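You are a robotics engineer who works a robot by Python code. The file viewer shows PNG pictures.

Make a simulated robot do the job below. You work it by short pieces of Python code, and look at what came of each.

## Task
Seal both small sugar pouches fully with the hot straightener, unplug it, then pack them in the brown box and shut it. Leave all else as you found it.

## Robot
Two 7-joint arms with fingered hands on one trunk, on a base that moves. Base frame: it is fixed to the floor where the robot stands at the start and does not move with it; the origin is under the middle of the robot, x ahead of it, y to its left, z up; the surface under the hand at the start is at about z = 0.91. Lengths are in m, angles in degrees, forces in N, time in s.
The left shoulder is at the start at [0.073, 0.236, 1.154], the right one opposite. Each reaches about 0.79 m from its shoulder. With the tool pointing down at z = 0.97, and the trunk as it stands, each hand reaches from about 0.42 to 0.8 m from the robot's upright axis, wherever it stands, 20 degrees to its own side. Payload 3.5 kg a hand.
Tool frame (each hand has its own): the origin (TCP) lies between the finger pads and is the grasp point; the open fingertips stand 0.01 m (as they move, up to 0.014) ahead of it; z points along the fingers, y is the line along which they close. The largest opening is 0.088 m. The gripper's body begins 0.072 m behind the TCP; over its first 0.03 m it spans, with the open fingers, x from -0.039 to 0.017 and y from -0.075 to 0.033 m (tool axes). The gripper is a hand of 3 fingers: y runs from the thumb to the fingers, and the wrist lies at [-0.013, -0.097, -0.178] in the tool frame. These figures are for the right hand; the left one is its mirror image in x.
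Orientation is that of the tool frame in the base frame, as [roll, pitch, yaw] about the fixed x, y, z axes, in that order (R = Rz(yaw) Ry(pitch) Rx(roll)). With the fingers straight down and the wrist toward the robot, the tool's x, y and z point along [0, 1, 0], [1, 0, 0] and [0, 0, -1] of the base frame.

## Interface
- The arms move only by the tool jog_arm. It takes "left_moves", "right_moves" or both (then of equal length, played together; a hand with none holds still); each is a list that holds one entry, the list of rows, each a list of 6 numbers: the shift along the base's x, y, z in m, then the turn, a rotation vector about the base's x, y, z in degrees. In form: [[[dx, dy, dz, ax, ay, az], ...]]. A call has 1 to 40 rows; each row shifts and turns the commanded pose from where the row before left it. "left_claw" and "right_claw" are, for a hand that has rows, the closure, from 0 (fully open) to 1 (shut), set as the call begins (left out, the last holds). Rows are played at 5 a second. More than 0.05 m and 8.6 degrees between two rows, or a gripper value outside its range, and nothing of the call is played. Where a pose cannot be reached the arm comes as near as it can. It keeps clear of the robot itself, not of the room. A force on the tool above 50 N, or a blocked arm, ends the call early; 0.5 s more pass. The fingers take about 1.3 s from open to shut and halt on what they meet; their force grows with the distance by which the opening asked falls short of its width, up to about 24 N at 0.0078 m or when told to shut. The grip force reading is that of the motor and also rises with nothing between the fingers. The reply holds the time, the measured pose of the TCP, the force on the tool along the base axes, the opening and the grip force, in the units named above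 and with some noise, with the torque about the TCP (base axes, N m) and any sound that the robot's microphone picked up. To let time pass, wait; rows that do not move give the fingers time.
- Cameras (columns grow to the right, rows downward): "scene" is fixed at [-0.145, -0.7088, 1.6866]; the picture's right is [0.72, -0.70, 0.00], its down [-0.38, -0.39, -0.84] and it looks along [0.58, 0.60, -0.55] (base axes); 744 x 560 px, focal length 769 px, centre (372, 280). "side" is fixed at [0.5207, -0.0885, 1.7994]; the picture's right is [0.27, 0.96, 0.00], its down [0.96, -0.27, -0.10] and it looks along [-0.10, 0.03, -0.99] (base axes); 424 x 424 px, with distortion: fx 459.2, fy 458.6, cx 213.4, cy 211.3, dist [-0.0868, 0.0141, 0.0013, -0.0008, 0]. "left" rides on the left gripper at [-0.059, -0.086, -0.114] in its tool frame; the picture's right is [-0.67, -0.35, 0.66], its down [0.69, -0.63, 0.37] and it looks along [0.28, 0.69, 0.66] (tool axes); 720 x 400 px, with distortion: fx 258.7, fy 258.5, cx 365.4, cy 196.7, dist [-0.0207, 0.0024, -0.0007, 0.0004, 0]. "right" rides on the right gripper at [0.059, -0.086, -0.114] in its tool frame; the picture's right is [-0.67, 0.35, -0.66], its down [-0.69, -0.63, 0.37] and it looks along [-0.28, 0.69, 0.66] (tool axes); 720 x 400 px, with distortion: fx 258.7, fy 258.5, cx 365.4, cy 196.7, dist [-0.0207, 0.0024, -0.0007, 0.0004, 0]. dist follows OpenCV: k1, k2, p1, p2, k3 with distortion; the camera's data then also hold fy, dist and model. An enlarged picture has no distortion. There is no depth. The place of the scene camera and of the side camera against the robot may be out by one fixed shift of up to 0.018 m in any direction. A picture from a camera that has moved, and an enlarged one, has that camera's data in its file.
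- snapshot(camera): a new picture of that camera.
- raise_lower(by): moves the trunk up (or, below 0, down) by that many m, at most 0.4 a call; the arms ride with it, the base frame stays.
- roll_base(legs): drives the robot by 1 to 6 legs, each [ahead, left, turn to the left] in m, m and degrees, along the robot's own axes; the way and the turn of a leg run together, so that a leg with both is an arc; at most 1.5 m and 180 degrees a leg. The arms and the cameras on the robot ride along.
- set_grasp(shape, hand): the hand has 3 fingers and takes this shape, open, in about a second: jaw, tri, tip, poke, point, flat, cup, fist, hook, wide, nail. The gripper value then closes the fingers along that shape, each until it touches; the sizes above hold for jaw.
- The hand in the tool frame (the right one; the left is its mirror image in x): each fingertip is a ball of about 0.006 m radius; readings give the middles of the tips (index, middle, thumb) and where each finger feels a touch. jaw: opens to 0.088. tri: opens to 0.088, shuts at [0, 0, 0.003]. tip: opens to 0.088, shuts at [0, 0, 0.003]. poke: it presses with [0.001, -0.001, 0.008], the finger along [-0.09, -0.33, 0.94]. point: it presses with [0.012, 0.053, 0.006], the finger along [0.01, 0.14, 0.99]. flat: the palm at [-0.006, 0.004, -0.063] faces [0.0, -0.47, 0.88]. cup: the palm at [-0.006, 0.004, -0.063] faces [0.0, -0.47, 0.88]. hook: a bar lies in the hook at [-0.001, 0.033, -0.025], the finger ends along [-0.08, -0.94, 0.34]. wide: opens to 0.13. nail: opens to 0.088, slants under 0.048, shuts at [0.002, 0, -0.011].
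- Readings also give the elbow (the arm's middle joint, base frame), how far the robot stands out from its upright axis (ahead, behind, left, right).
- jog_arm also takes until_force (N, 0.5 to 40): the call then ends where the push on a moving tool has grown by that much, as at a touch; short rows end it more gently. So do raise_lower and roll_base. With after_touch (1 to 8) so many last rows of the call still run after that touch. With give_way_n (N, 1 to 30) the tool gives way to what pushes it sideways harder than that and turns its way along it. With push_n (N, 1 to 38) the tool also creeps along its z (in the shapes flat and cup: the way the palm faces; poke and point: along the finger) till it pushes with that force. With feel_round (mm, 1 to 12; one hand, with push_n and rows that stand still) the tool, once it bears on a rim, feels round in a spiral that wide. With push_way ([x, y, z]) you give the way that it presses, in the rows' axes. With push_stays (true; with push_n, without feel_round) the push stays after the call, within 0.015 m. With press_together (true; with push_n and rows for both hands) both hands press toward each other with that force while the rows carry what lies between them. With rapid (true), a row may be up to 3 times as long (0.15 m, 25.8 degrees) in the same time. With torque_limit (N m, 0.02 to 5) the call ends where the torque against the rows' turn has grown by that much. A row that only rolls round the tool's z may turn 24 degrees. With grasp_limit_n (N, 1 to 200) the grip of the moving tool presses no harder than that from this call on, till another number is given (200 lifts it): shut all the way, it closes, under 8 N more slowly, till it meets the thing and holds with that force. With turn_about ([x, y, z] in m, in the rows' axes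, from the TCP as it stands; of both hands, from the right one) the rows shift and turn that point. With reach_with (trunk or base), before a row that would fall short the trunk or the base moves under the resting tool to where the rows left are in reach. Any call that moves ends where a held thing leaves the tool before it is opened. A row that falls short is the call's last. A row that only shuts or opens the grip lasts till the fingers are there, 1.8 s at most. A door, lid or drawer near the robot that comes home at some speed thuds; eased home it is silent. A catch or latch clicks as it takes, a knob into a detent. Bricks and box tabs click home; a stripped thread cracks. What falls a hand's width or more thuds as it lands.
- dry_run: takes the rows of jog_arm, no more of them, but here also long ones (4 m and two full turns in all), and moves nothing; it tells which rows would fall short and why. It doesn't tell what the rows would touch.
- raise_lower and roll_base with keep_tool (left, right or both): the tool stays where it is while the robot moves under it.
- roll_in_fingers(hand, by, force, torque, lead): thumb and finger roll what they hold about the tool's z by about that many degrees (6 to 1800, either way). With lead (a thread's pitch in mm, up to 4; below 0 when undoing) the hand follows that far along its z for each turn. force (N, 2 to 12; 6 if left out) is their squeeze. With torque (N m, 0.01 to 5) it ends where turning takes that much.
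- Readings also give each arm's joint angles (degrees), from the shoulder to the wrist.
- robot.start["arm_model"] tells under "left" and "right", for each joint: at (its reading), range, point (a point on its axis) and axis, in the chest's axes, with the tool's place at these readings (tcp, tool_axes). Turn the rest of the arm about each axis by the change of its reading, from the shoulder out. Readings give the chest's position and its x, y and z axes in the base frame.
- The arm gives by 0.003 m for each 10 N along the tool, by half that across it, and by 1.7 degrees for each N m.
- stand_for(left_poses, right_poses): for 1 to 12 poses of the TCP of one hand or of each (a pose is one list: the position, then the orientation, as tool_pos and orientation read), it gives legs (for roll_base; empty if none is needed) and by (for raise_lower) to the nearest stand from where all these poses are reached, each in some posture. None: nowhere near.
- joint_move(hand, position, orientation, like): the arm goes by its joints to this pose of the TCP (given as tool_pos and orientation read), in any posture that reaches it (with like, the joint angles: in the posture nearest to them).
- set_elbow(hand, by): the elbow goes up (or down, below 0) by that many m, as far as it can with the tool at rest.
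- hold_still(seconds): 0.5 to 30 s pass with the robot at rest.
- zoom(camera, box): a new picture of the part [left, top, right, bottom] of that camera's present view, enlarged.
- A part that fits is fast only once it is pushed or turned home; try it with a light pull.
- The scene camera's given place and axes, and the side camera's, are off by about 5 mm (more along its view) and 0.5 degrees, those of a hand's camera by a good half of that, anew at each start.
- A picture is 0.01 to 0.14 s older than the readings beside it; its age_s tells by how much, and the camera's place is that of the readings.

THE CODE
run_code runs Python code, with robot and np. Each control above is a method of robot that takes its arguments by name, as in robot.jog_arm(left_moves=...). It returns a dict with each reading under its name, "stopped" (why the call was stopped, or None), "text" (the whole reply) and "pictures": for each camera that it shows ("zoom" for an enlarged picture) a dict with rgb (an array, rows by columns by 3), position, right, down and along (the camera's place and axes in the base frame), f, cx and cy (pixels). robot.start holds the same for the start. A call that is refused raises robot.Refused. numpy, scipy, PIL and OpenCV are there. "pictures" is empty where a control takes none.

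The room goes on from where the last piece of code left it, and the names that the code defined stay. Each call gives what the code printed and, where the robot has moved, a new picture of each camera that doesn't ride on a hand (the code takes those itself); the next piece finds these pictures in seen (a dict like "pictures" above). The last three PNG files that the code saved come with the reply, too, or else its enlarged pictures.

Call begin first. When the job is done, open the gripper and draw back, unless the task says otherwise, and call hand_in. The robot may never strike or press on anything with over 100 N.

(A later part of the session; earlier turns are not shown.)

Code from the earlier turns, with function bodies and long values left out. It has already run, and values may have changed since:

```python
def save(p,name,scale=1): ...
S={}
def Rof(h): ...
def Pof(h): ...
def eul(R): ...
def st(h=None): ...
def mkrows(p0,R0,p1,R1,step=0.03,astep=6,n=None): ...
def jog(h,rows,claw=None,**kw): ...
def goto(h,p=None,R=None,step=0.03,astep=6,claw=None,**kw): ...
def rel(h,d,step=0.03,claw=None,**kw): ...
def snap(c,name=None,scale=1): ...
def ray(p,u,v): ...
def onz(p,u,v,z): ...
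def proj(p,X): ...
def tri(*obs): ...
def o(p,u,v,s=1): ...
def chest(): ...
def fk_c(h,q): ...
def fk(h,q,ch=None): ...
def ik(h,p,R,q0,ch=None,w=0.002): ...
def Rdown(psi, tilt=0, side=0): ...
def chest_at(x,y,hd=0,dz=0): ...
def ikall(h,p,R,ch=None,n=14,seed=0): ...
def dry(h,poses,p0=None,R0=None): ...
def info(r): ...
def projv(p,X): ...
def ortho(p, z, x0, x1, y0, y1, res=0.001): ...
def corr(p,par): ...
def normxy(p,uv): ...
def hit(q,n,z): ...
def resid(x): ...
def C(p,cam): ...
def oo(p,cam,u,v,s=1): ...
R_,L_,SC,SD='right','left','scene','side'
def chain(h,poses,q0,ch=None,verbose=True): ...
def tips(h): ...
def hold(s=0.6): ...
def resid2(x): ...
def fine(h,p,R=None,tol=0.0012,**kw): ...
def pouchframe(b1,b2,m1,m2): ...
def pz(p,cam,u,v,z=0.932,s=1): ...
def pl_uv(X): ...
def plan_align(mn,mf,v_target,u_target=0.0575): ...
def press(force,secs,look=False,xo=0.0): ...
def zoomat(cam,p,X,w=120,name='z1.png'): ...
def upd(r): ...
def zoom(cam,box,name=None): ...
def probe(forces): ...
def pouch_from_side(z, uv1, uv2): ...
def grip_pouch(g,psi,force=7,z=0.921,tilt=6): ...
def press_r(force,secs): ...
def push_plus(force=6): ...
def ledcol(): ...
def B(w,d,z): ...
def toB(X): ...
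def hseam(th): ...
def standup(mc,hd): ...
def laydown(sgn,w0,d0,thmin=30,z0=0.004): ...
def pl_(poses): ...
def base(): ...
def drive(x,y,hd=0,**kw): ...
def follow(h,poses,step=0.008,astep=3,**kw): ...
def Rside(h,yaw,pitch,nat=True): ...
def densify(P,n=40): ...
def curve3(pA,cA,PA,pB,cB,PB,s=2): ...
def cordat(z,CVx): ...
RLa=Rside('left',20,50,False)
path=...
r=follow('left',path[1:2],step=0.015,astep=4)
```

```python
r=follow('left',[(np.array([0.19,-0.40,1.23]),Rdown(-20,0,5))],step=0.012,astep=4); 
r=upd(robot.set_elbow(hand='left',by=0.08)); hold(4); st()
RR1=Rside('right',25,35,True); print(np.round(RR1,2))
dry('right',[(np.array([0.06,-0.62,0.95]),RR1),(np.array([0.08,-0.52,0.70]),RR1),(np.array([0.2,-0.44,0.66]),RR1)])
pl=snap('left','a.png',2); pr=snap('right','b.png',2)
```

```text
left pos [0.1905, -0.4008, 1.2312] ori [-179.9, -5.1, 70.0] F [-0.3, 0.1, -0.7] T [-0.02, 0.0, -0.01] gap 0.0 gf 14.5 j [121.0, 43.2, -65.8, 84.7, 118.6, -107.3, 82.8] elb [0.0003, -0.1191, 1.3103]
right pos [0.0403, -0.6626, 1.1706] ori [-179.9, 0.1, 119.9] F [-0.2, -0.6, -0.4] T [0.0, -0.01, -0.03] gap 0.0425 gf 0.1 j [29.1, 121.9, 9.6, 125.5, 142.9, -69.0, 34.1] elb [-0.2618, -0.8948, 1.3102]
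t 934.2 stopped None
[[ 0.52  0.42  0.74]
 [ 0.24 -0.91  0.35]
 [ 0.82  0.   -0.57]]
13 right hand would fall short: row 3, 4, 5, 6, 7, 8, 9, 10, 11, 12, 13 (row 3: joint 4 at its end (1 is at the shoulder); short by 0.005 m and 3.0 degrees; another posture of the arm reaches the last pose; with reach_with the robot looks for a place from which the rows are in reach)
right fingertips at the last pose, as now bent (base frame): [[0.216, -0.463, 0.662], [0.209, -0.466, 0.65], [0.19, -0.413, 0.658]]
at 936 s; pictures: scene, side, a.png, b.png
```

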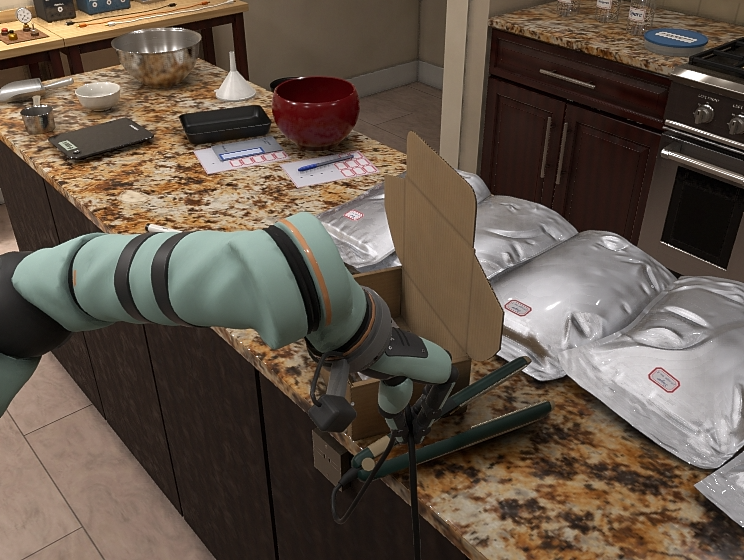

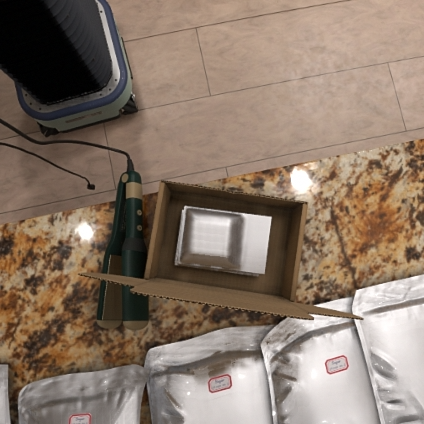

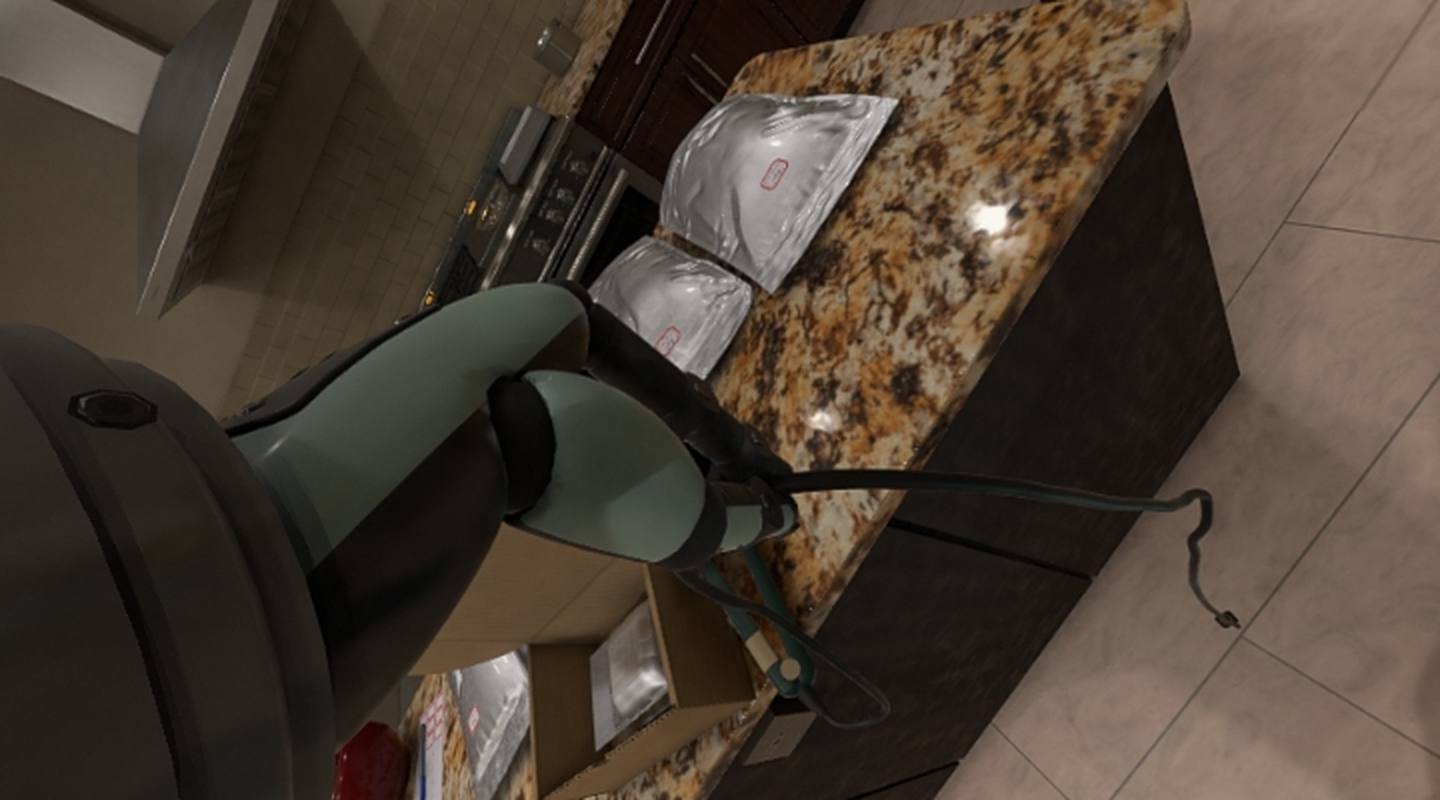

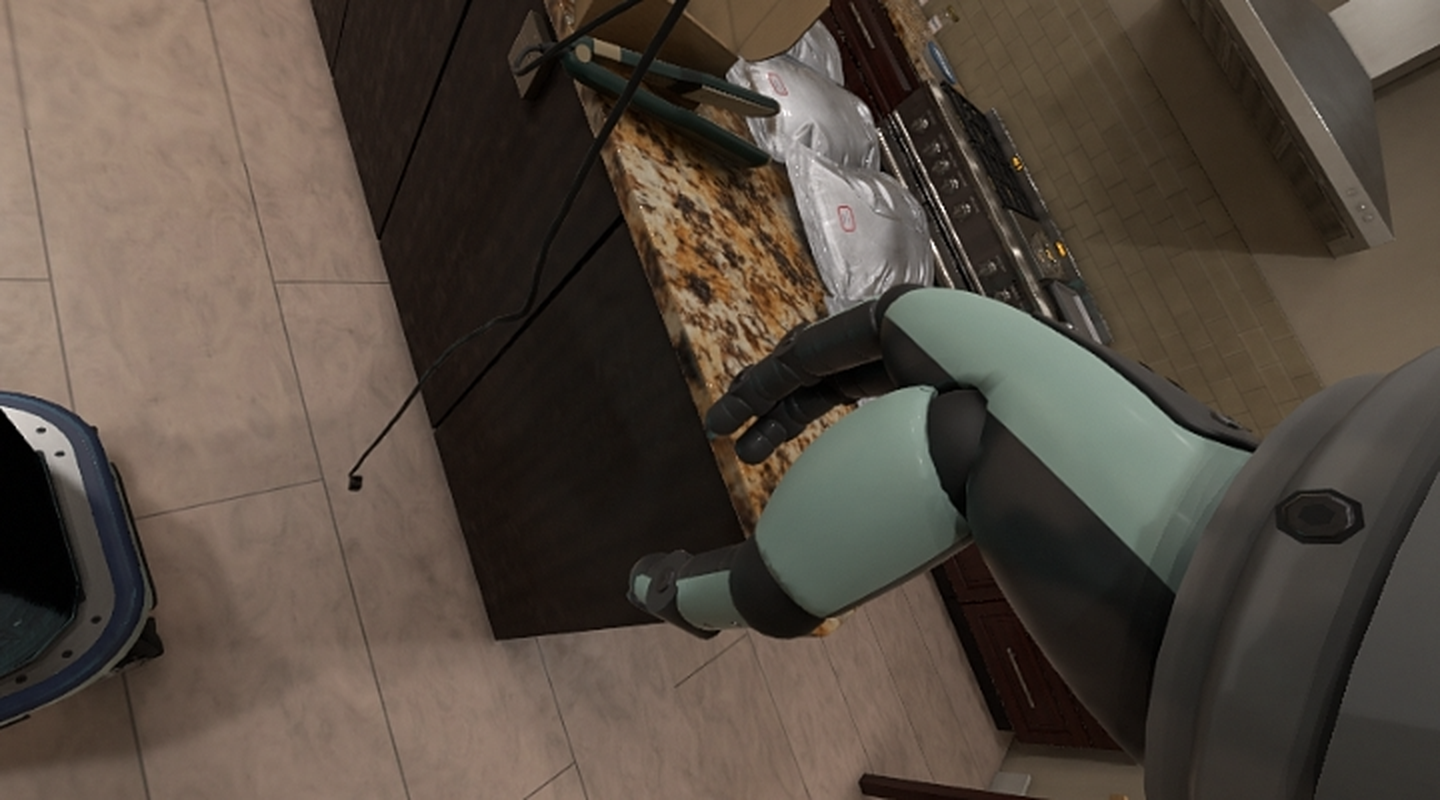

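```python
zs=zoom('side',[0,100,240,340],'a.png'); zc=zoom('scene',[300,330,600,556],'b.png'); z=zoom('left',[300,240,480,390],'c.png')
for u,v in [(166,182),(307,202)]: print(np.round(pz(snap('side'),SD,u,v,1.01),4))
```

```text
[ 0.3664 -0.1314  1.01  ]
[0.4659 0.0951 1.01  ]
at 941 s; pictures: a.png, b.png, c.png
```

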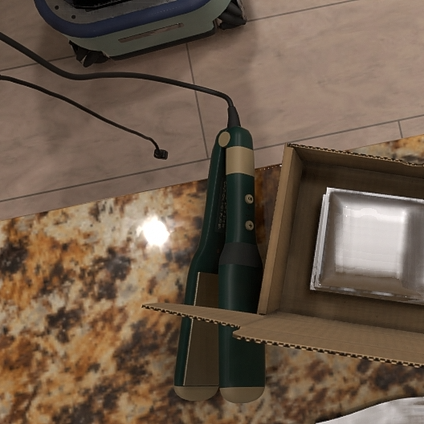

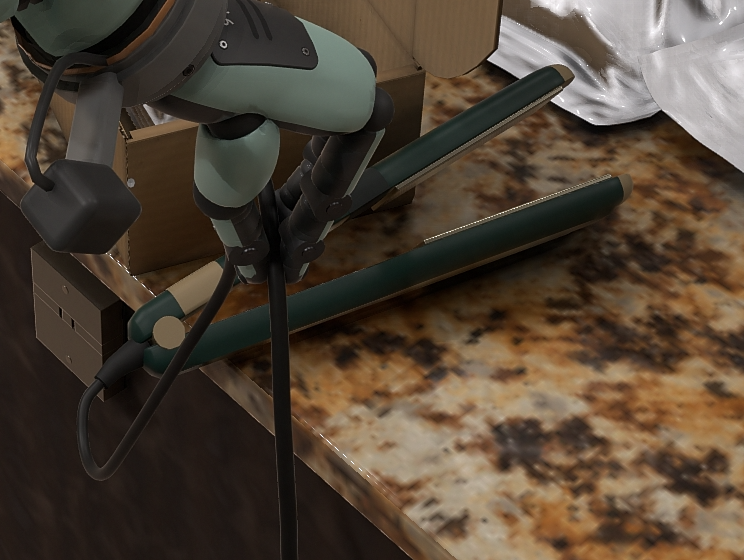

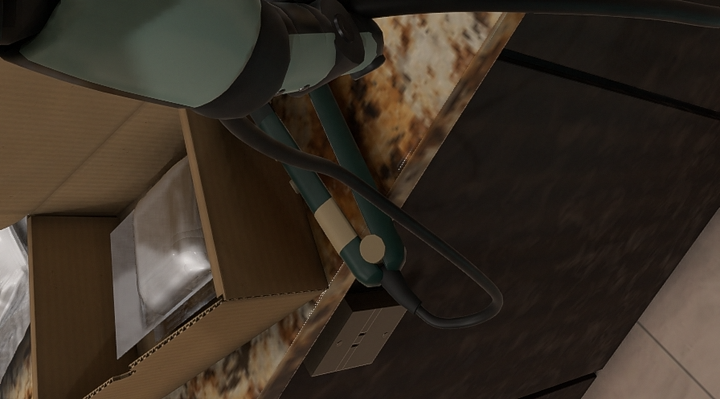

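```python
hold(8)
pl=snap('left','a.png',2); pr=snap('right','b.png',2)
for nat,yaw in [(True,25),(True,45),(False,10)]:
    R_x=Rside('right',yaw,35,nat)
    dry('right',[(np.array([0.14,-0.70,1.05]),Rof('right')),(np.array([0.15,-0.66,0.85]),R_x),(np.array([0.12,-0.52,0.72]),R_x),(np.array([0.2,-0.44,0.68]),R_x)])
```

```text
14 right hand would fall short: row 9, 10, 11, 12, 13, 14 (row 9: joint 1, 2 at its end (1 is at the shoulder); short by 0.027 m and 14.0 degrees; another posture of the arm reaches the last pose; with reach_with the robot looks for a place from which the rows are in reach)
right fingertips at the last pose, as now bent (base frame): [[0.216, -0.462, 0.682], [0.208, -0.466, 0.67], [0.189, -0.413, 0.678]]
13 right hand would fall short: row 8, 9, 10, 11, 12, 13 (row 8: joint 1, 2 at its end (1 is at the shoulder); short by 0.008 m and 3.0 degrees; another posture of the arm reaches the last pose; with reach_with the robot looks for a place from which the rows are in reach)
right fingertips at the last pose, as now bent (base frame): [[0.223, -0.456, 0.682], [0.217, -0.461, 0.67], [0.181, -0.418, 0.678]]
12 right hand would fall short: row 8, 9, 10, 11, 12 (row 8: joint 1, 2 at its end (1 is at the shoulder); short by 0.021 m and 8.0 degrees; another posture of the arm reaches the last pose; with reach_with the robot looks for a place from which the rows are in reach)
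right fingertips at the last pose, as now bent (base frame): [[0.194, -0.412, 0.674], [0.202, -0.41, 0.685], [0.207, -0.466, 0.678]]
at 949 s; pictures: scene, side, a.png, b.png
```

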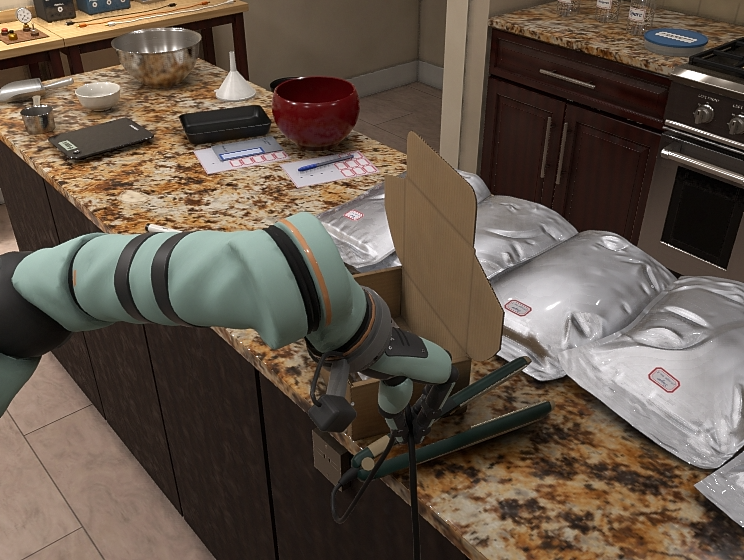

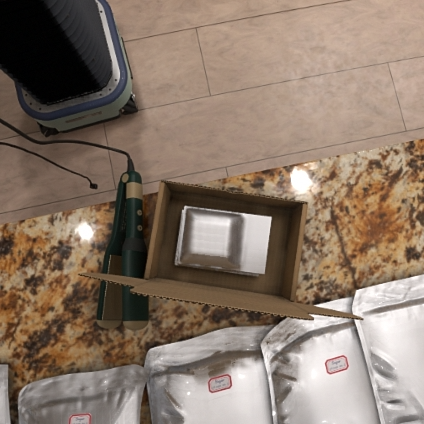

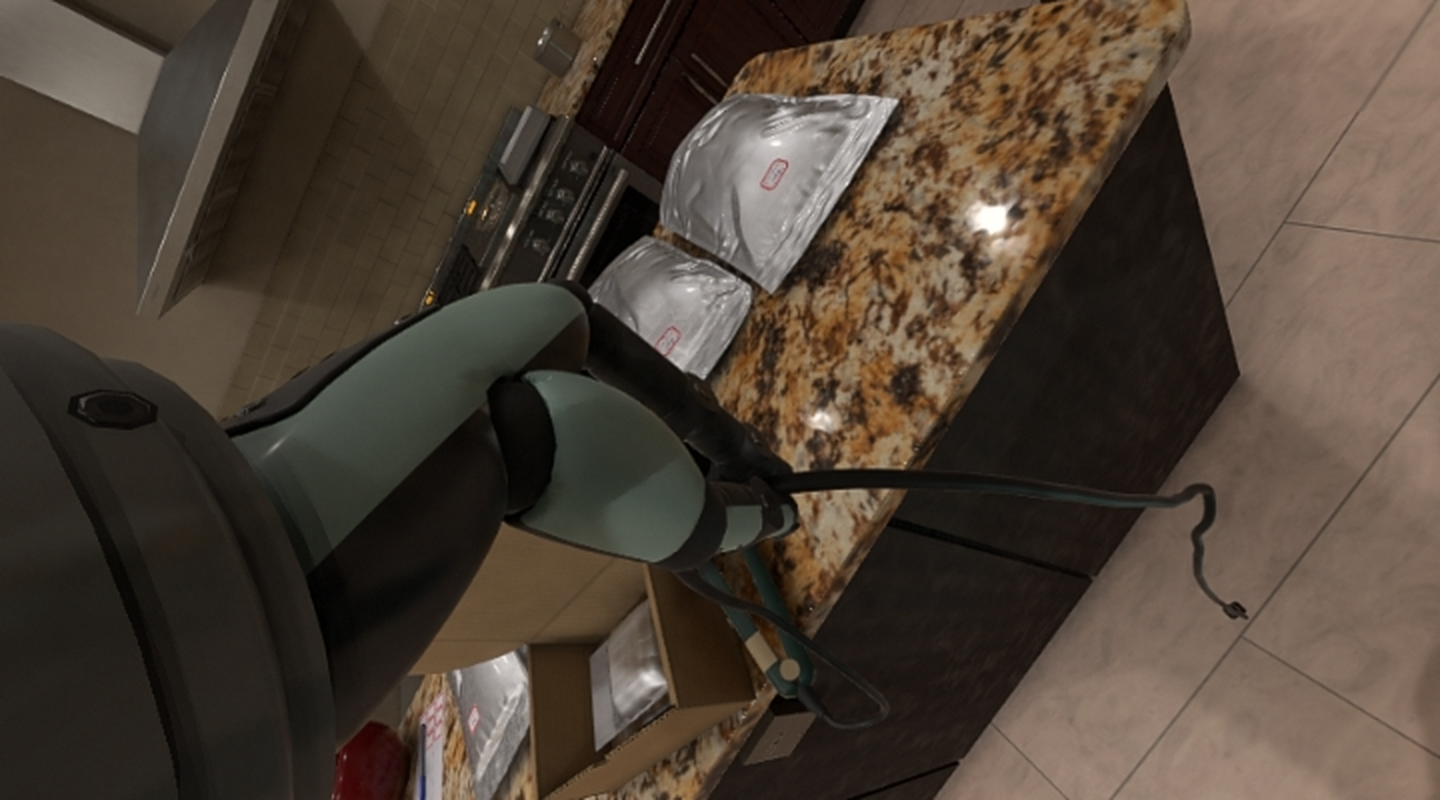

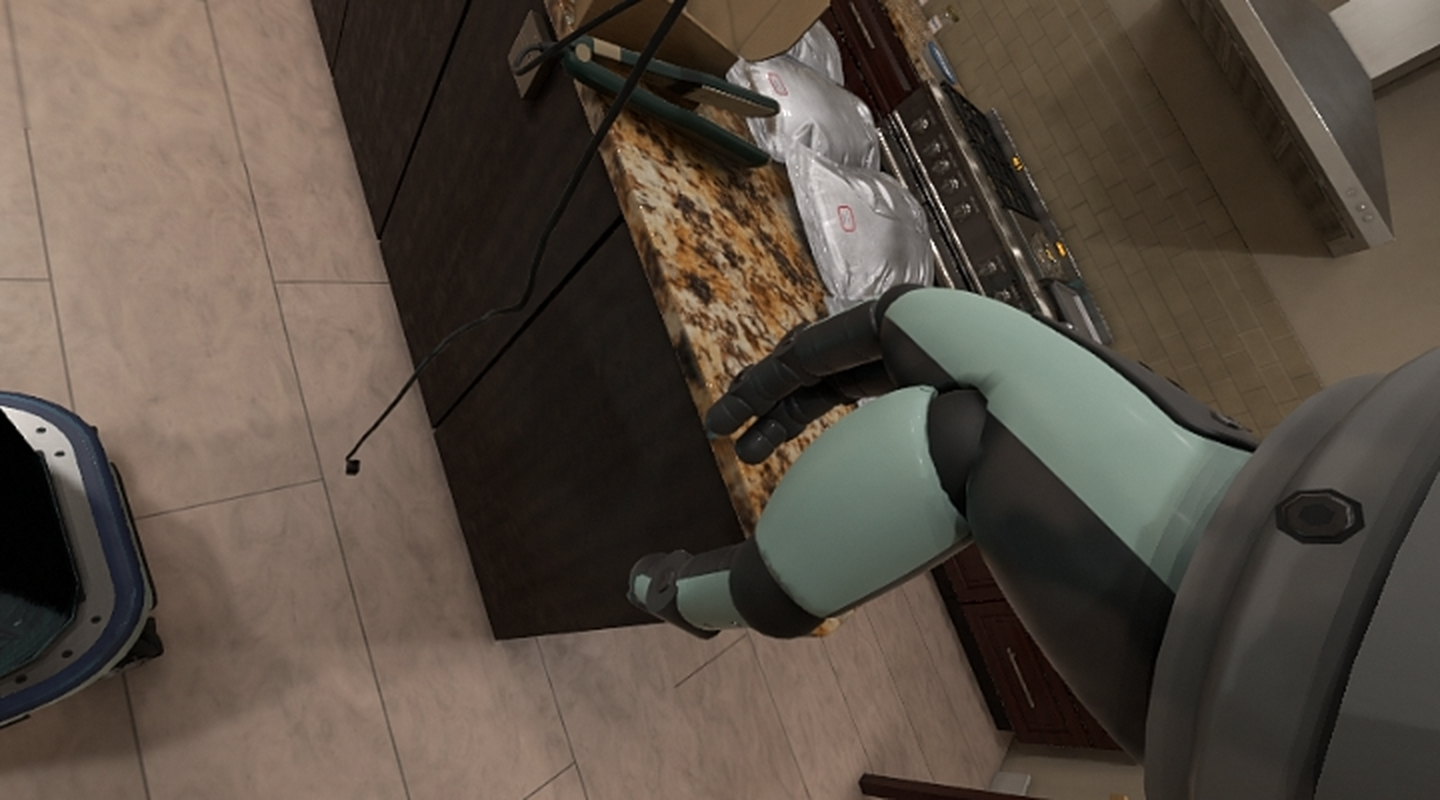

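```python
PRt=[(660,35),(630,88),(595,145),(560,205),(540,255),(522,305),(490,316),(450,340),(415,378),(380,420),(355,450),(352,466)]
PLt=[(790,483),(900,479),(1000,485),(1080,497),(1140,501),(1175,500),(1197,488),(1210,497),(1207,520),(1197,535),(1200,570),(1210,592),(1234,609)]
CT=curve3(pr,R_,PRt,pl,L_,PLt)
print(np.cumsum(np.linalg.norm(np.diff(np.vstack([Pof('left'),CT]),axis=0),axis=1)))
r=goto('right',np.array([0.14,-0.70,1.10]),step=0.03)
r=upd(robot.set_elbow(hand='right',by=-0.15)); st('right')
for nat,yaw in [(True,25),(True,45),(False,10)]:
    R_x=Rside('right',yaw,35,nat)
    dry('right',[(np.array([0.15,-0.66,0.85]),R_x),(np.array([0.12,-0.52,0.72]),R_x),(np.array([0.2,-0.44,0.68]),R_x)])
```

```text
(660, 35) [ 0.163 -0.435  1.142] 0.0
(630, 88) [ 0.163 -0.44   1.108] 0.0
(595, 145) [ 0.158 -0.449  1.068] 0.0
(560, 205) [ 0.151 -0.461  1.022] 0.0
(540, 255) [ 0.158 -0.467  0.97 ] 0.0
(522, 305) [ 0.17  -0.474  0.901] 0.0
(490, 316) [ 0.152 -0.47   0.878] 0.0
(450, 340) [ 0.154 -0.448  0.781] 0.0
(415, 378) [ 0.156 -0.436  0.653] 0.0001
(380, 420) [ 0.152 -0.43   0.487] 0.0
(355, 450) [ 0.151 -0.425  0.325] 0.0032
(352, 466) [ 0.159 -0.426  0.224] 0.001
[0.0998 0.1336 0.1747 0.2229 0.2755 0.3459 0.3758 0.4752 0.6043 0.7704
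 0.9319 1.0338]
>> 952.6 right hand out of reach, approached as far as the arm can: row 1
right pos [0.1391, -0.7011, 1.0994] ori [-179.8, 0.1, 119.8] F [-0.5, 0.5, 0.0] T [0.0, -0.03, -0.02] gap 0.0425 gf 0.2 j [-54.8, 121.7, 75.4, 107.4, 126.2, -61.8, 23.3] elb [-0.1912, -0.9007, 1.2712]
t 952.6 stopped None
12 right hand would fall short: row 7, 8, 9, 10, 11, 12 (row 7: joint 1, 2 at its end (1 is at the shoulder); short by 0.027 m and 12.0 degrees; another posture of the arm reaches the last pose; with reach_with the robot looks for a place from which the rows are in reach)
right fingertips at the last pose, as now bent (base frame): [[0.217, -0.462, 0.682], [0.21, -0.465, 0.671], [0.191, -0.412, 0.678]]
11 right hand would fall short: row 6, 7, 8, 9, 10, 11 (row 6: joint 1, 2 at its end (1 is at the shoulder); short by 0.005 m and 2.0 degrees; another posture of the arm reaches the last pose; with reach_with the robot looks for a place from which the rows are in reach)
right fingertips at the last pose, as now bent (base frame): [[0.224, -0.454, 0.683], [0.218, -0.46, 0.671], [0.182, -0.417, 0.679]]
10 right hand would fall short: row 6, 7, 8, 9, 10 (row 6: joint 1, 2 at its end (1 is at the shoulder); short by 0.023 m and 7.0 degrees; another posture of the arm reaches the last pose; with reach_with the robot looks for a place from which the rows are in reach)
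right fingertips at the last pose, as now bent (base frame): [[0.195, -0.411, 0.674], [0.202, -0.41, 0.686], [0.207, -0.466, 0.678]]
at 954 s; pictures: scene, side
```

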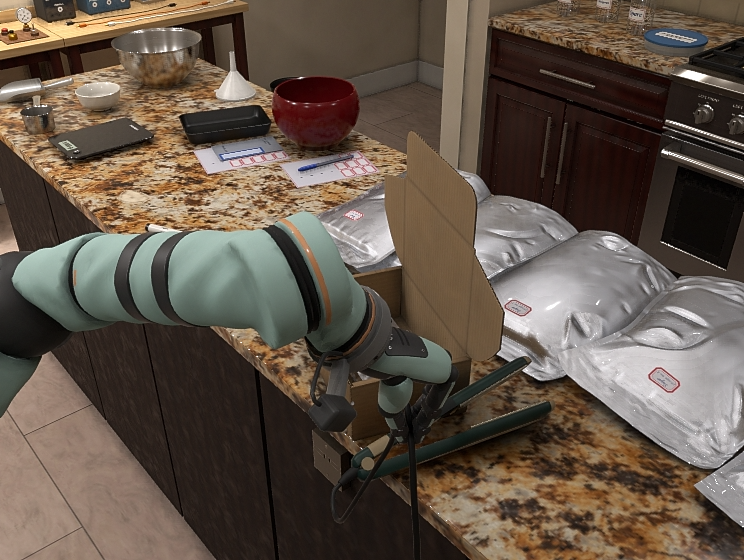

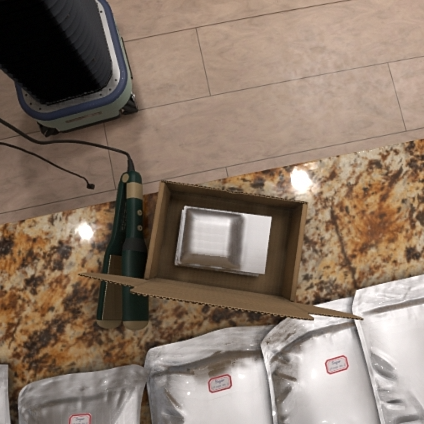

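```python
r=goto('right',np.array([0.05,-0.84,1.15]),Rdown(10),step=0.03); st('right')
try:
    r=upd(robot.joint_move(hand='right',position=[0.06,-0.84,1.15],orientation=[float(x) for x in eul(Rdown(10))],like=[70,85,-50,115,100,-90,70])); print(r['stopped'])
except robot.Refused as e: print('refused',e)
st()
GT=cordat(0.70,CT); print(GT)
for nat,yaw in [(True,25),(True,45),(False,10)]:
    R_x=Rside('right',yaw,35,nat)
    dry('right',[(np.array([0.12,-0.72,0.9]),R_x),(GT-R_x[:,2]*0.08,R_x),(GT,R_x)])
```

```text
right pos [0.0491, -0.8386, 1.1481] ori [179.7, -0.2, 100.1] F [0.2, 0.0, 0.3] T [0.0, 0.01, -0.06] gap 0.0425 gf 0.0 j [-45.7, 96.6, 79.9, 111.4, 130.1, -88.3, 36.9] elb [-0.3051, -0.9389, 1.2203]
t 955.2 stopped None
None
left pos [0.1906, -0.4005, 1.2316] ori [-179.9, -5.1, 70.0] F [0.2, -0.3, -1.3] T [-0.01, -0.02, 0.0] gap 0.0 gf 15.5 j [120.9, 43.3, -65.8, 84.7, 118.5, -107.2, 82.7] elb [0.0012, -0.1183, 1.3099]
right pos [0.0594, -0.8396, 1.1508] ori [-179.9, -0.2, 100.0] F [-0.1, 0.0, -0.1] T [0.0, 0.01, 0.02] gap 0.0425 gf 0.1 j [66.5, 128.7, -47.2, 114.1, 139.5, -66.8, 20.1] elb [-0.3203, -0.9, 1.298]
t 958.3 stopped None
[ 0.155  -0.4404  0.7   ]
11 every row is in reach
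right fingertips at the last pose, as now bent (base frame): [[0.173, -0.464, 0.702], [0.165, -0.467, 0.69], [0.146, -0.414, 0.698]]
10 right hand would fall short: row 7, 8, 9, 10 (row 7: joint 1, 2 at its end (1 is at the shoulder); short by 0.068 m and 0.0 degrees; another posture of the arm reaches the last pose; with reach_with the robot looks for a place from which the rows are in reach)
right fingertips at the last pose, as now bent (base frame): [[0.179, -0.457, 0.701], [0.173, -0.463, 0.69], [0.137, -0.419, 0.697]]
12 right hand would fall short: row 6, 7, 8, 9, 10, 11, 12 (row 6: joint 3, 5 at its end (1 is at the shoulder); short by 0.033 m and 11.0 degrees; another posture of the arm reaches the last pose; with reach_with the robot looks for a place from which the rows are in reach)
right fingertips at the last pose, as now bent (base frame): [[0.151, -0.413, 0.694], [0.158, -0.412, 0.705], [0.163, -0.468, 0.698]]
at 960 s; pictures: scene, side
```

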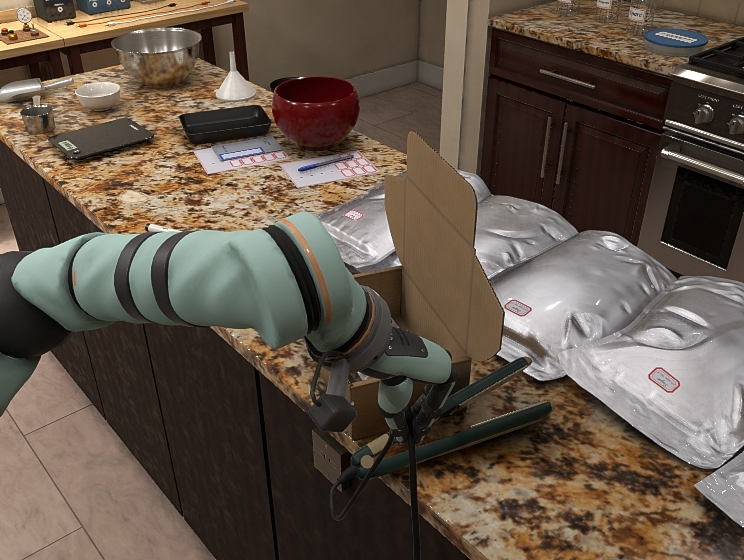

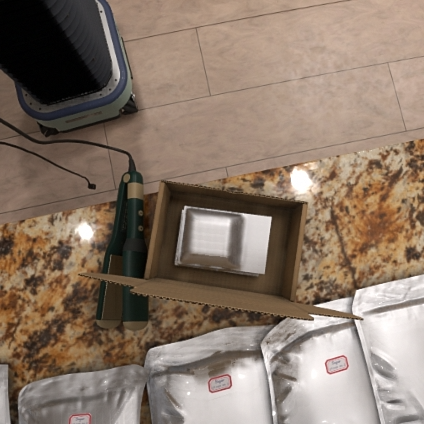

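```python
r=follow('right',[(np.array([0.12,-0.72,0.9]),RR1),(GT-RR1[:,2]*0.08,RR1)],step=0.035,astep=7); 
r=goto('right',GT-RR1[:,2]*0.04,RR1,step=0.02,claw=0.3); hold(0.5); st('right')
pr2=snap('right','b.png',2); pl2=snap('left','a.png',2)
for zz in (0.6,0.65,0.7,0.75,0.8): print(zz,proj(C(pr2,R_),cordat(zz,CT))*2)
```

```text
>> 962.0 right hand out of reach, approached as far as the arm can: row 10 (row 10: joint 4, 7 at its end (1 is at the shoulder); short by 0.008 m and 3.0 degrees)
right pos [0.1242, -0.4563, 0.7209] ori [-179.8, -54.9, 24.8] F [-0.7, -0.7, 0.7] T [0.01, 0.02, -0.01] gap 0.062 gf 0.0 j [8.6, 2.2, -43.0, 92.3, -35.8, -78.6, 165.4] elb [-0.2585, -0.6322, 0.8414]
t 967.9 stopped None
0.6 [678.4867 666.979 ]
0.65 [650.6676 605.2324]
0.7 [622.2723 519.9173]
0.75 [583.0199 399.0228]
0.8 [535.7404 212.1467]
at 968 s; pictures: scene, side, b.png, a.png
```

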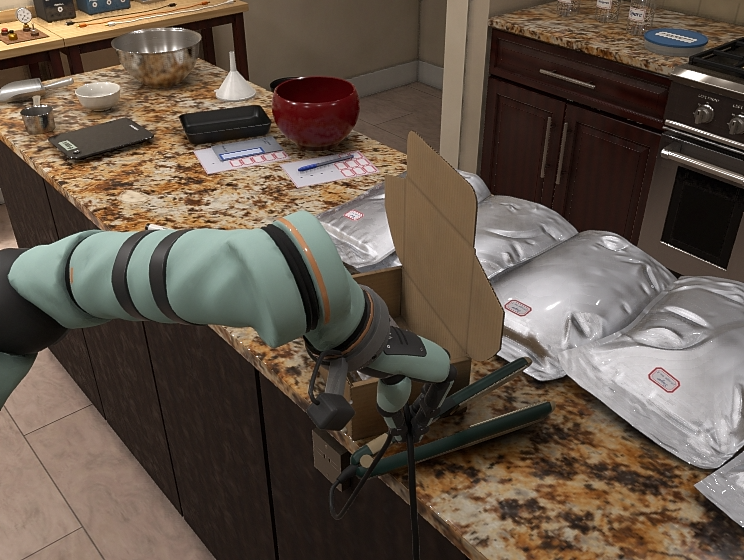

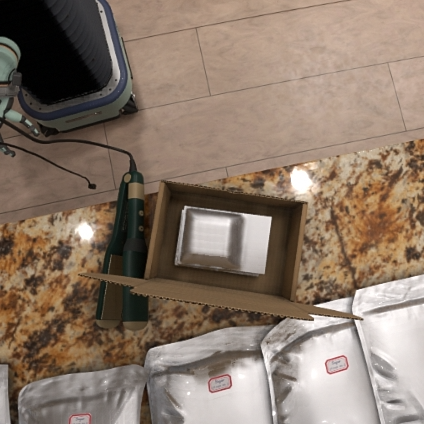

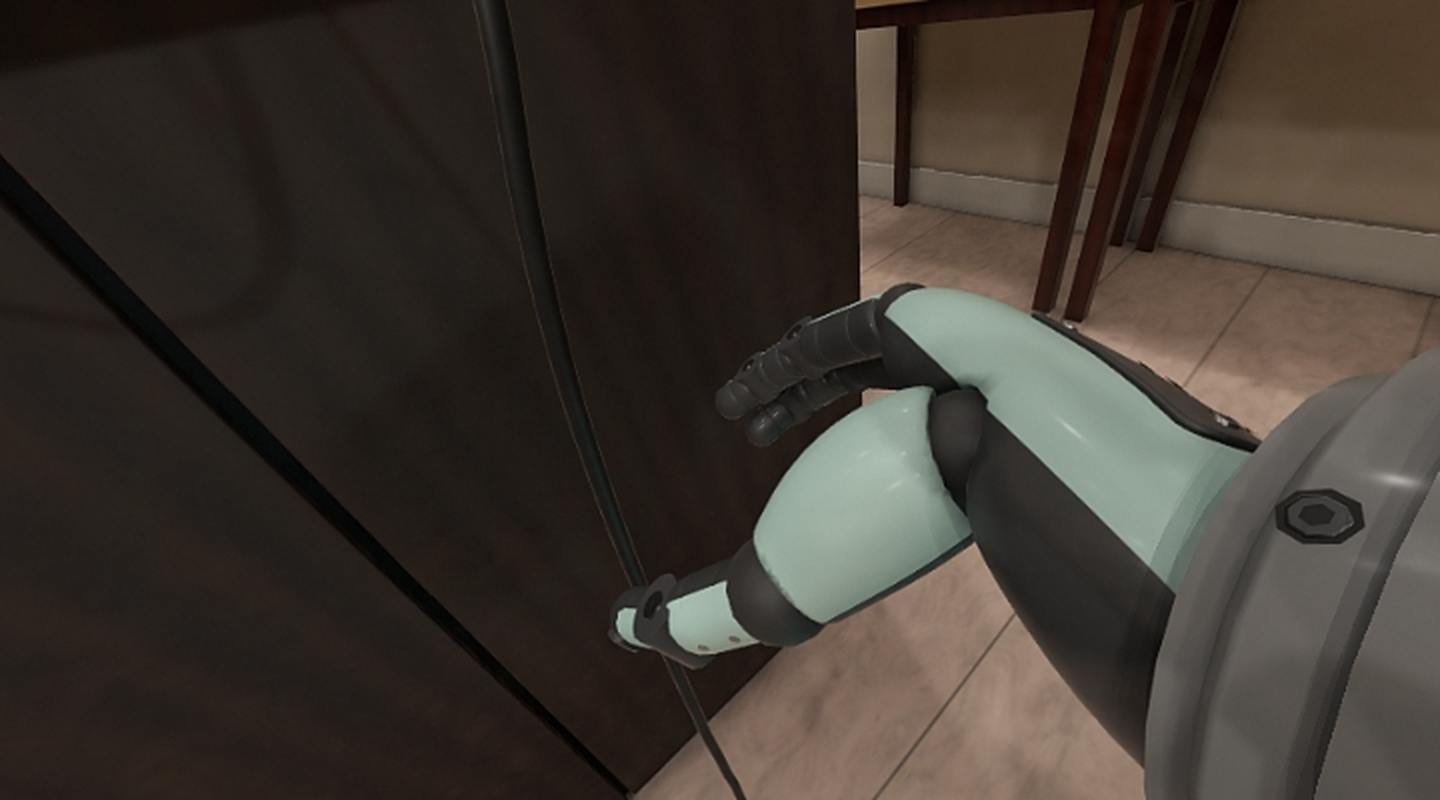

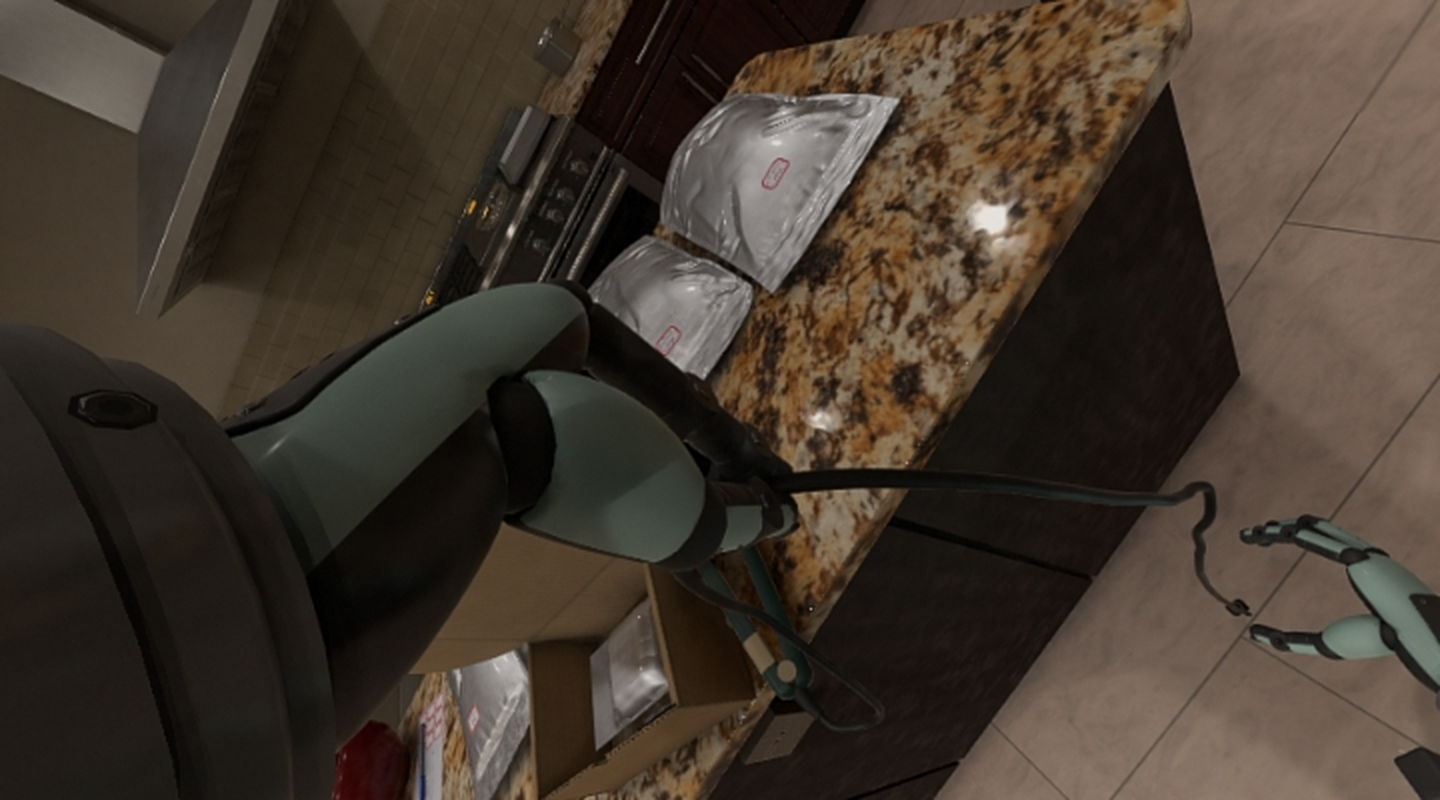

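```python
r=goto('right',GT+RR1[:,2]*0.004+np.array([0,0.002,0]),RR1,step=0.008); hold(0.5)
z=zoom('right',[260,170,440,340],'a.png')
r=jog('right',[[0]*6]*6,claw=1.0,grasp_limit_n=15); st('right')
r=rel('right',[0,-0.02,0.05],step=0.01); hold(0.5)
z=zoom('right',[260,170,440,340],'b.png'); pl2=snap('left','c.png',2)
```

```text
right pos [0.1595, -0.4357, 0.6985] ori [-179.7, -54.9, 24.8] F [1.1, 0.6, 0.1] T [-0.01, 0.03, -0.01] gap 0.0 gf 15.2 j [16.2, -1.2, -41.9, 78.9, -36.7, -75.8, 170.4] elb [-0.2196, -0.6151, 0.846]
t 973.2 stopped None
at 978 s; pictures: scene, side, a.png, b.png, c.png
```

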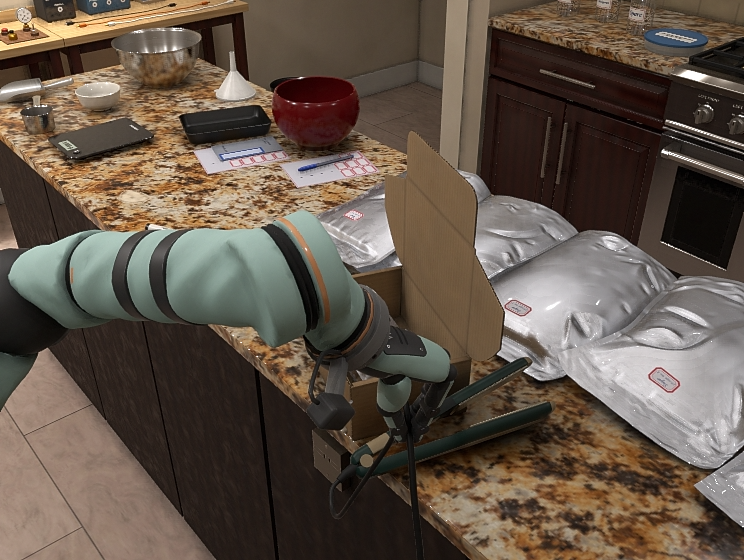

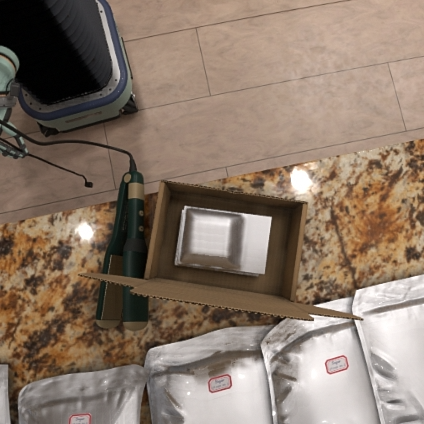

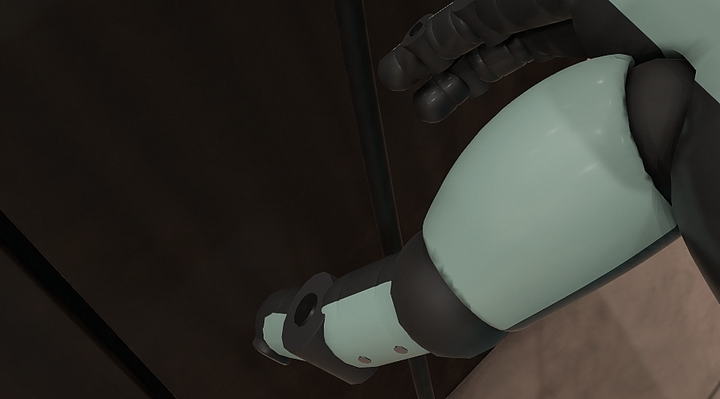

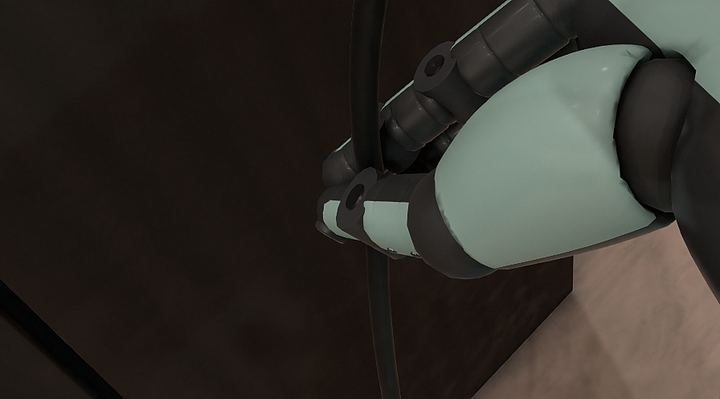

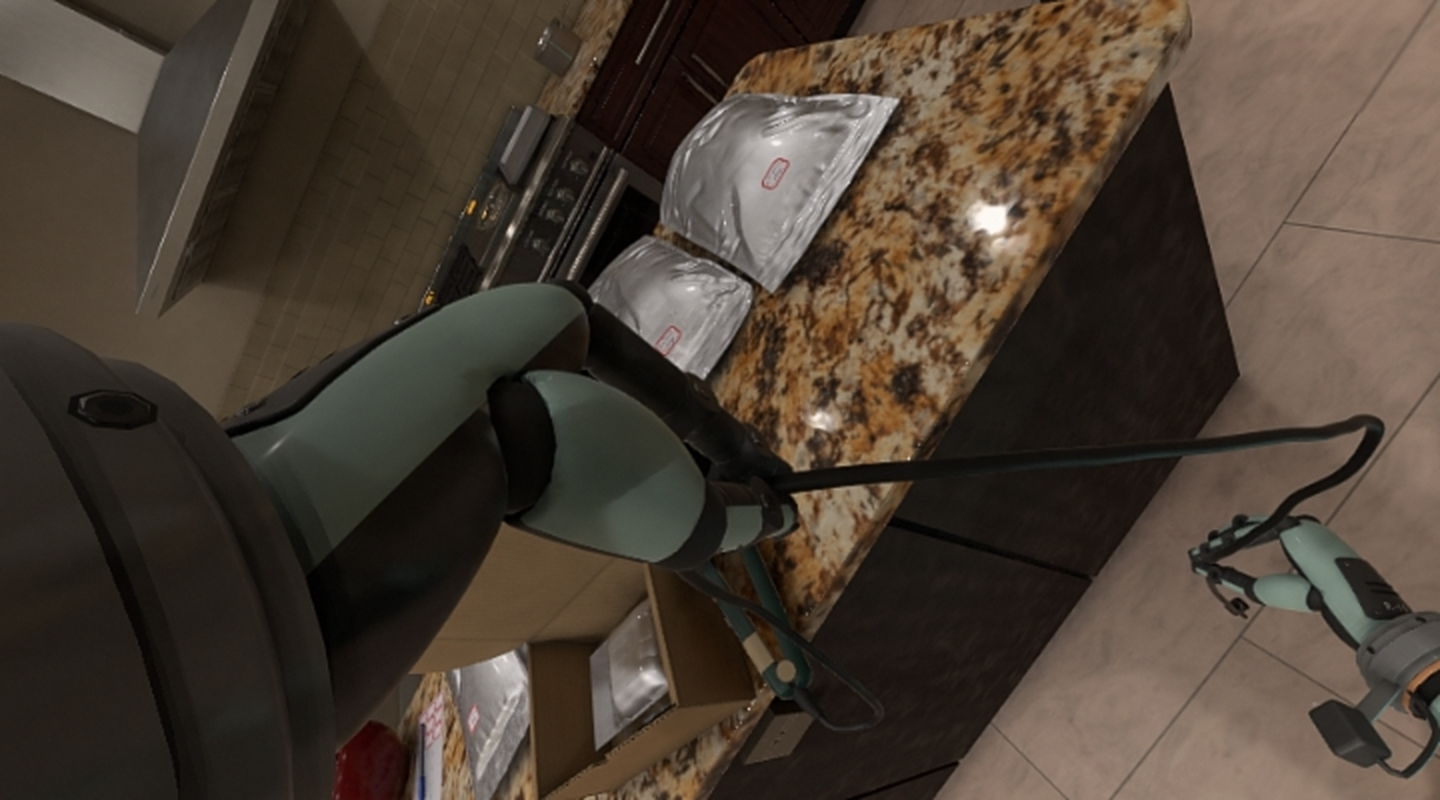

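```python
for nm,(u,v) in dict(cornerF=(1188,25),edge1=(1100,185),edge2=(920,462),end1=(1040,4),end2=(900,32),cornerB=(755,55),bp1=(897,98),bp2=(772,292),bp3=(710,378),bp4=(752,290),bp5=(735,97)).items():
    print(nm,np.round(pz(pl2,L_,u,v,0.91,2),3))
st()
```

```text
cornerF [ 0.309 -0.828  0.91 ]
edge1 [ 0.31  -0.687  0.91 ]
edge2 [ 0.332 -0.418  0.91 ]
end1 [ 0.456 -0.882  0.91 ]
end2 [ 0.64  -0.888  0.91 ]
cornerB [ 0.986 -0.915  0.91 ]
bp1 [ 0.586 -0.791  0.91 ]
bp2 [ 0.63 -0.52  0.91]
bp3 [ 0.666 -0.38   0.91 ]
bp4 [ 0.672 -0.514  0.91 ]
bp5 [ 0.983 -0.833  0.91 ]
left pos [0.1907, -0.399, 1.2308] ori [-179.9, -5.1, 70.0] F [-0.5, 0.4, 0.4] T [0.03, 0.01, 0.01] gap 0.0 gf 14.9 j [121.4, 43.4, -66.8, 84.8, 118.7, -106.3, 82.3] elb [-0.0, -0.1148, 1.3162]
right pos [0.1612, -0.4566, 0.7479] ori [179.6, -55.0, 25.4] F [0.2, 0.4, -0.7] T [0.0, -0.01, -0.04] gap 0.0 gf 15.1 j [13.7, 1.4, -39.8, 92.6, -30.9, -80.0, 160.7] elb [-0.231, -0.6326, 0.8433]
t 976.0 stopped None
at 978 s; pictures: none, as the robot has not moved
```

```python
path=[(np.array([0.17,-0.60,0.90]),Rdown(-35,25,25)),(np.array([0.19,-0.70,1.15]),Rdown(-5,45,5)),(np.array([0.21,-0.70,1.46]),Rdown(10,55))]
dry('right',path)
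r=follow('right',path[:2],step=0.015,astep=4); st()
pl2=snap('left','c.png',2)
```

```text
10 every row is in reach
right fingertips at the last pose, as now bent (base frame): [[0.208, -0.694, 1.458], [0.214, -0.708, 1.46], [0.205, -0.7, 1.452]]
left pos [0.1896, -0.4009, 1.2311] ori [-179.8, -5.1, 70.0] F [0.1, -0.2, 0.1] T [-0.02, 0.04, -0.05] gap 0.0 gf 14.4 j [121.3, 43.5, -66.8, 84.9, 118.7, -106.2, 82.4] elb [-0.0012, -0.1171, 1.3131]
right pos [0.1874, -0.7005, 1.1518] ori [134.8, -4.1, 88.5] F [-0.4, -1.0, -1.1] T [0.01, -0.04, 0.04] gap 0.0 gf 14.9 j [34.2, 60.3, 3.8, 135.5, 52.3, -88.8, 75.9] elb [-0.1424, -0.8906, 1.0279]
t 989.1 stopped None
at 989 s; pictures: scene, side, c.png
```

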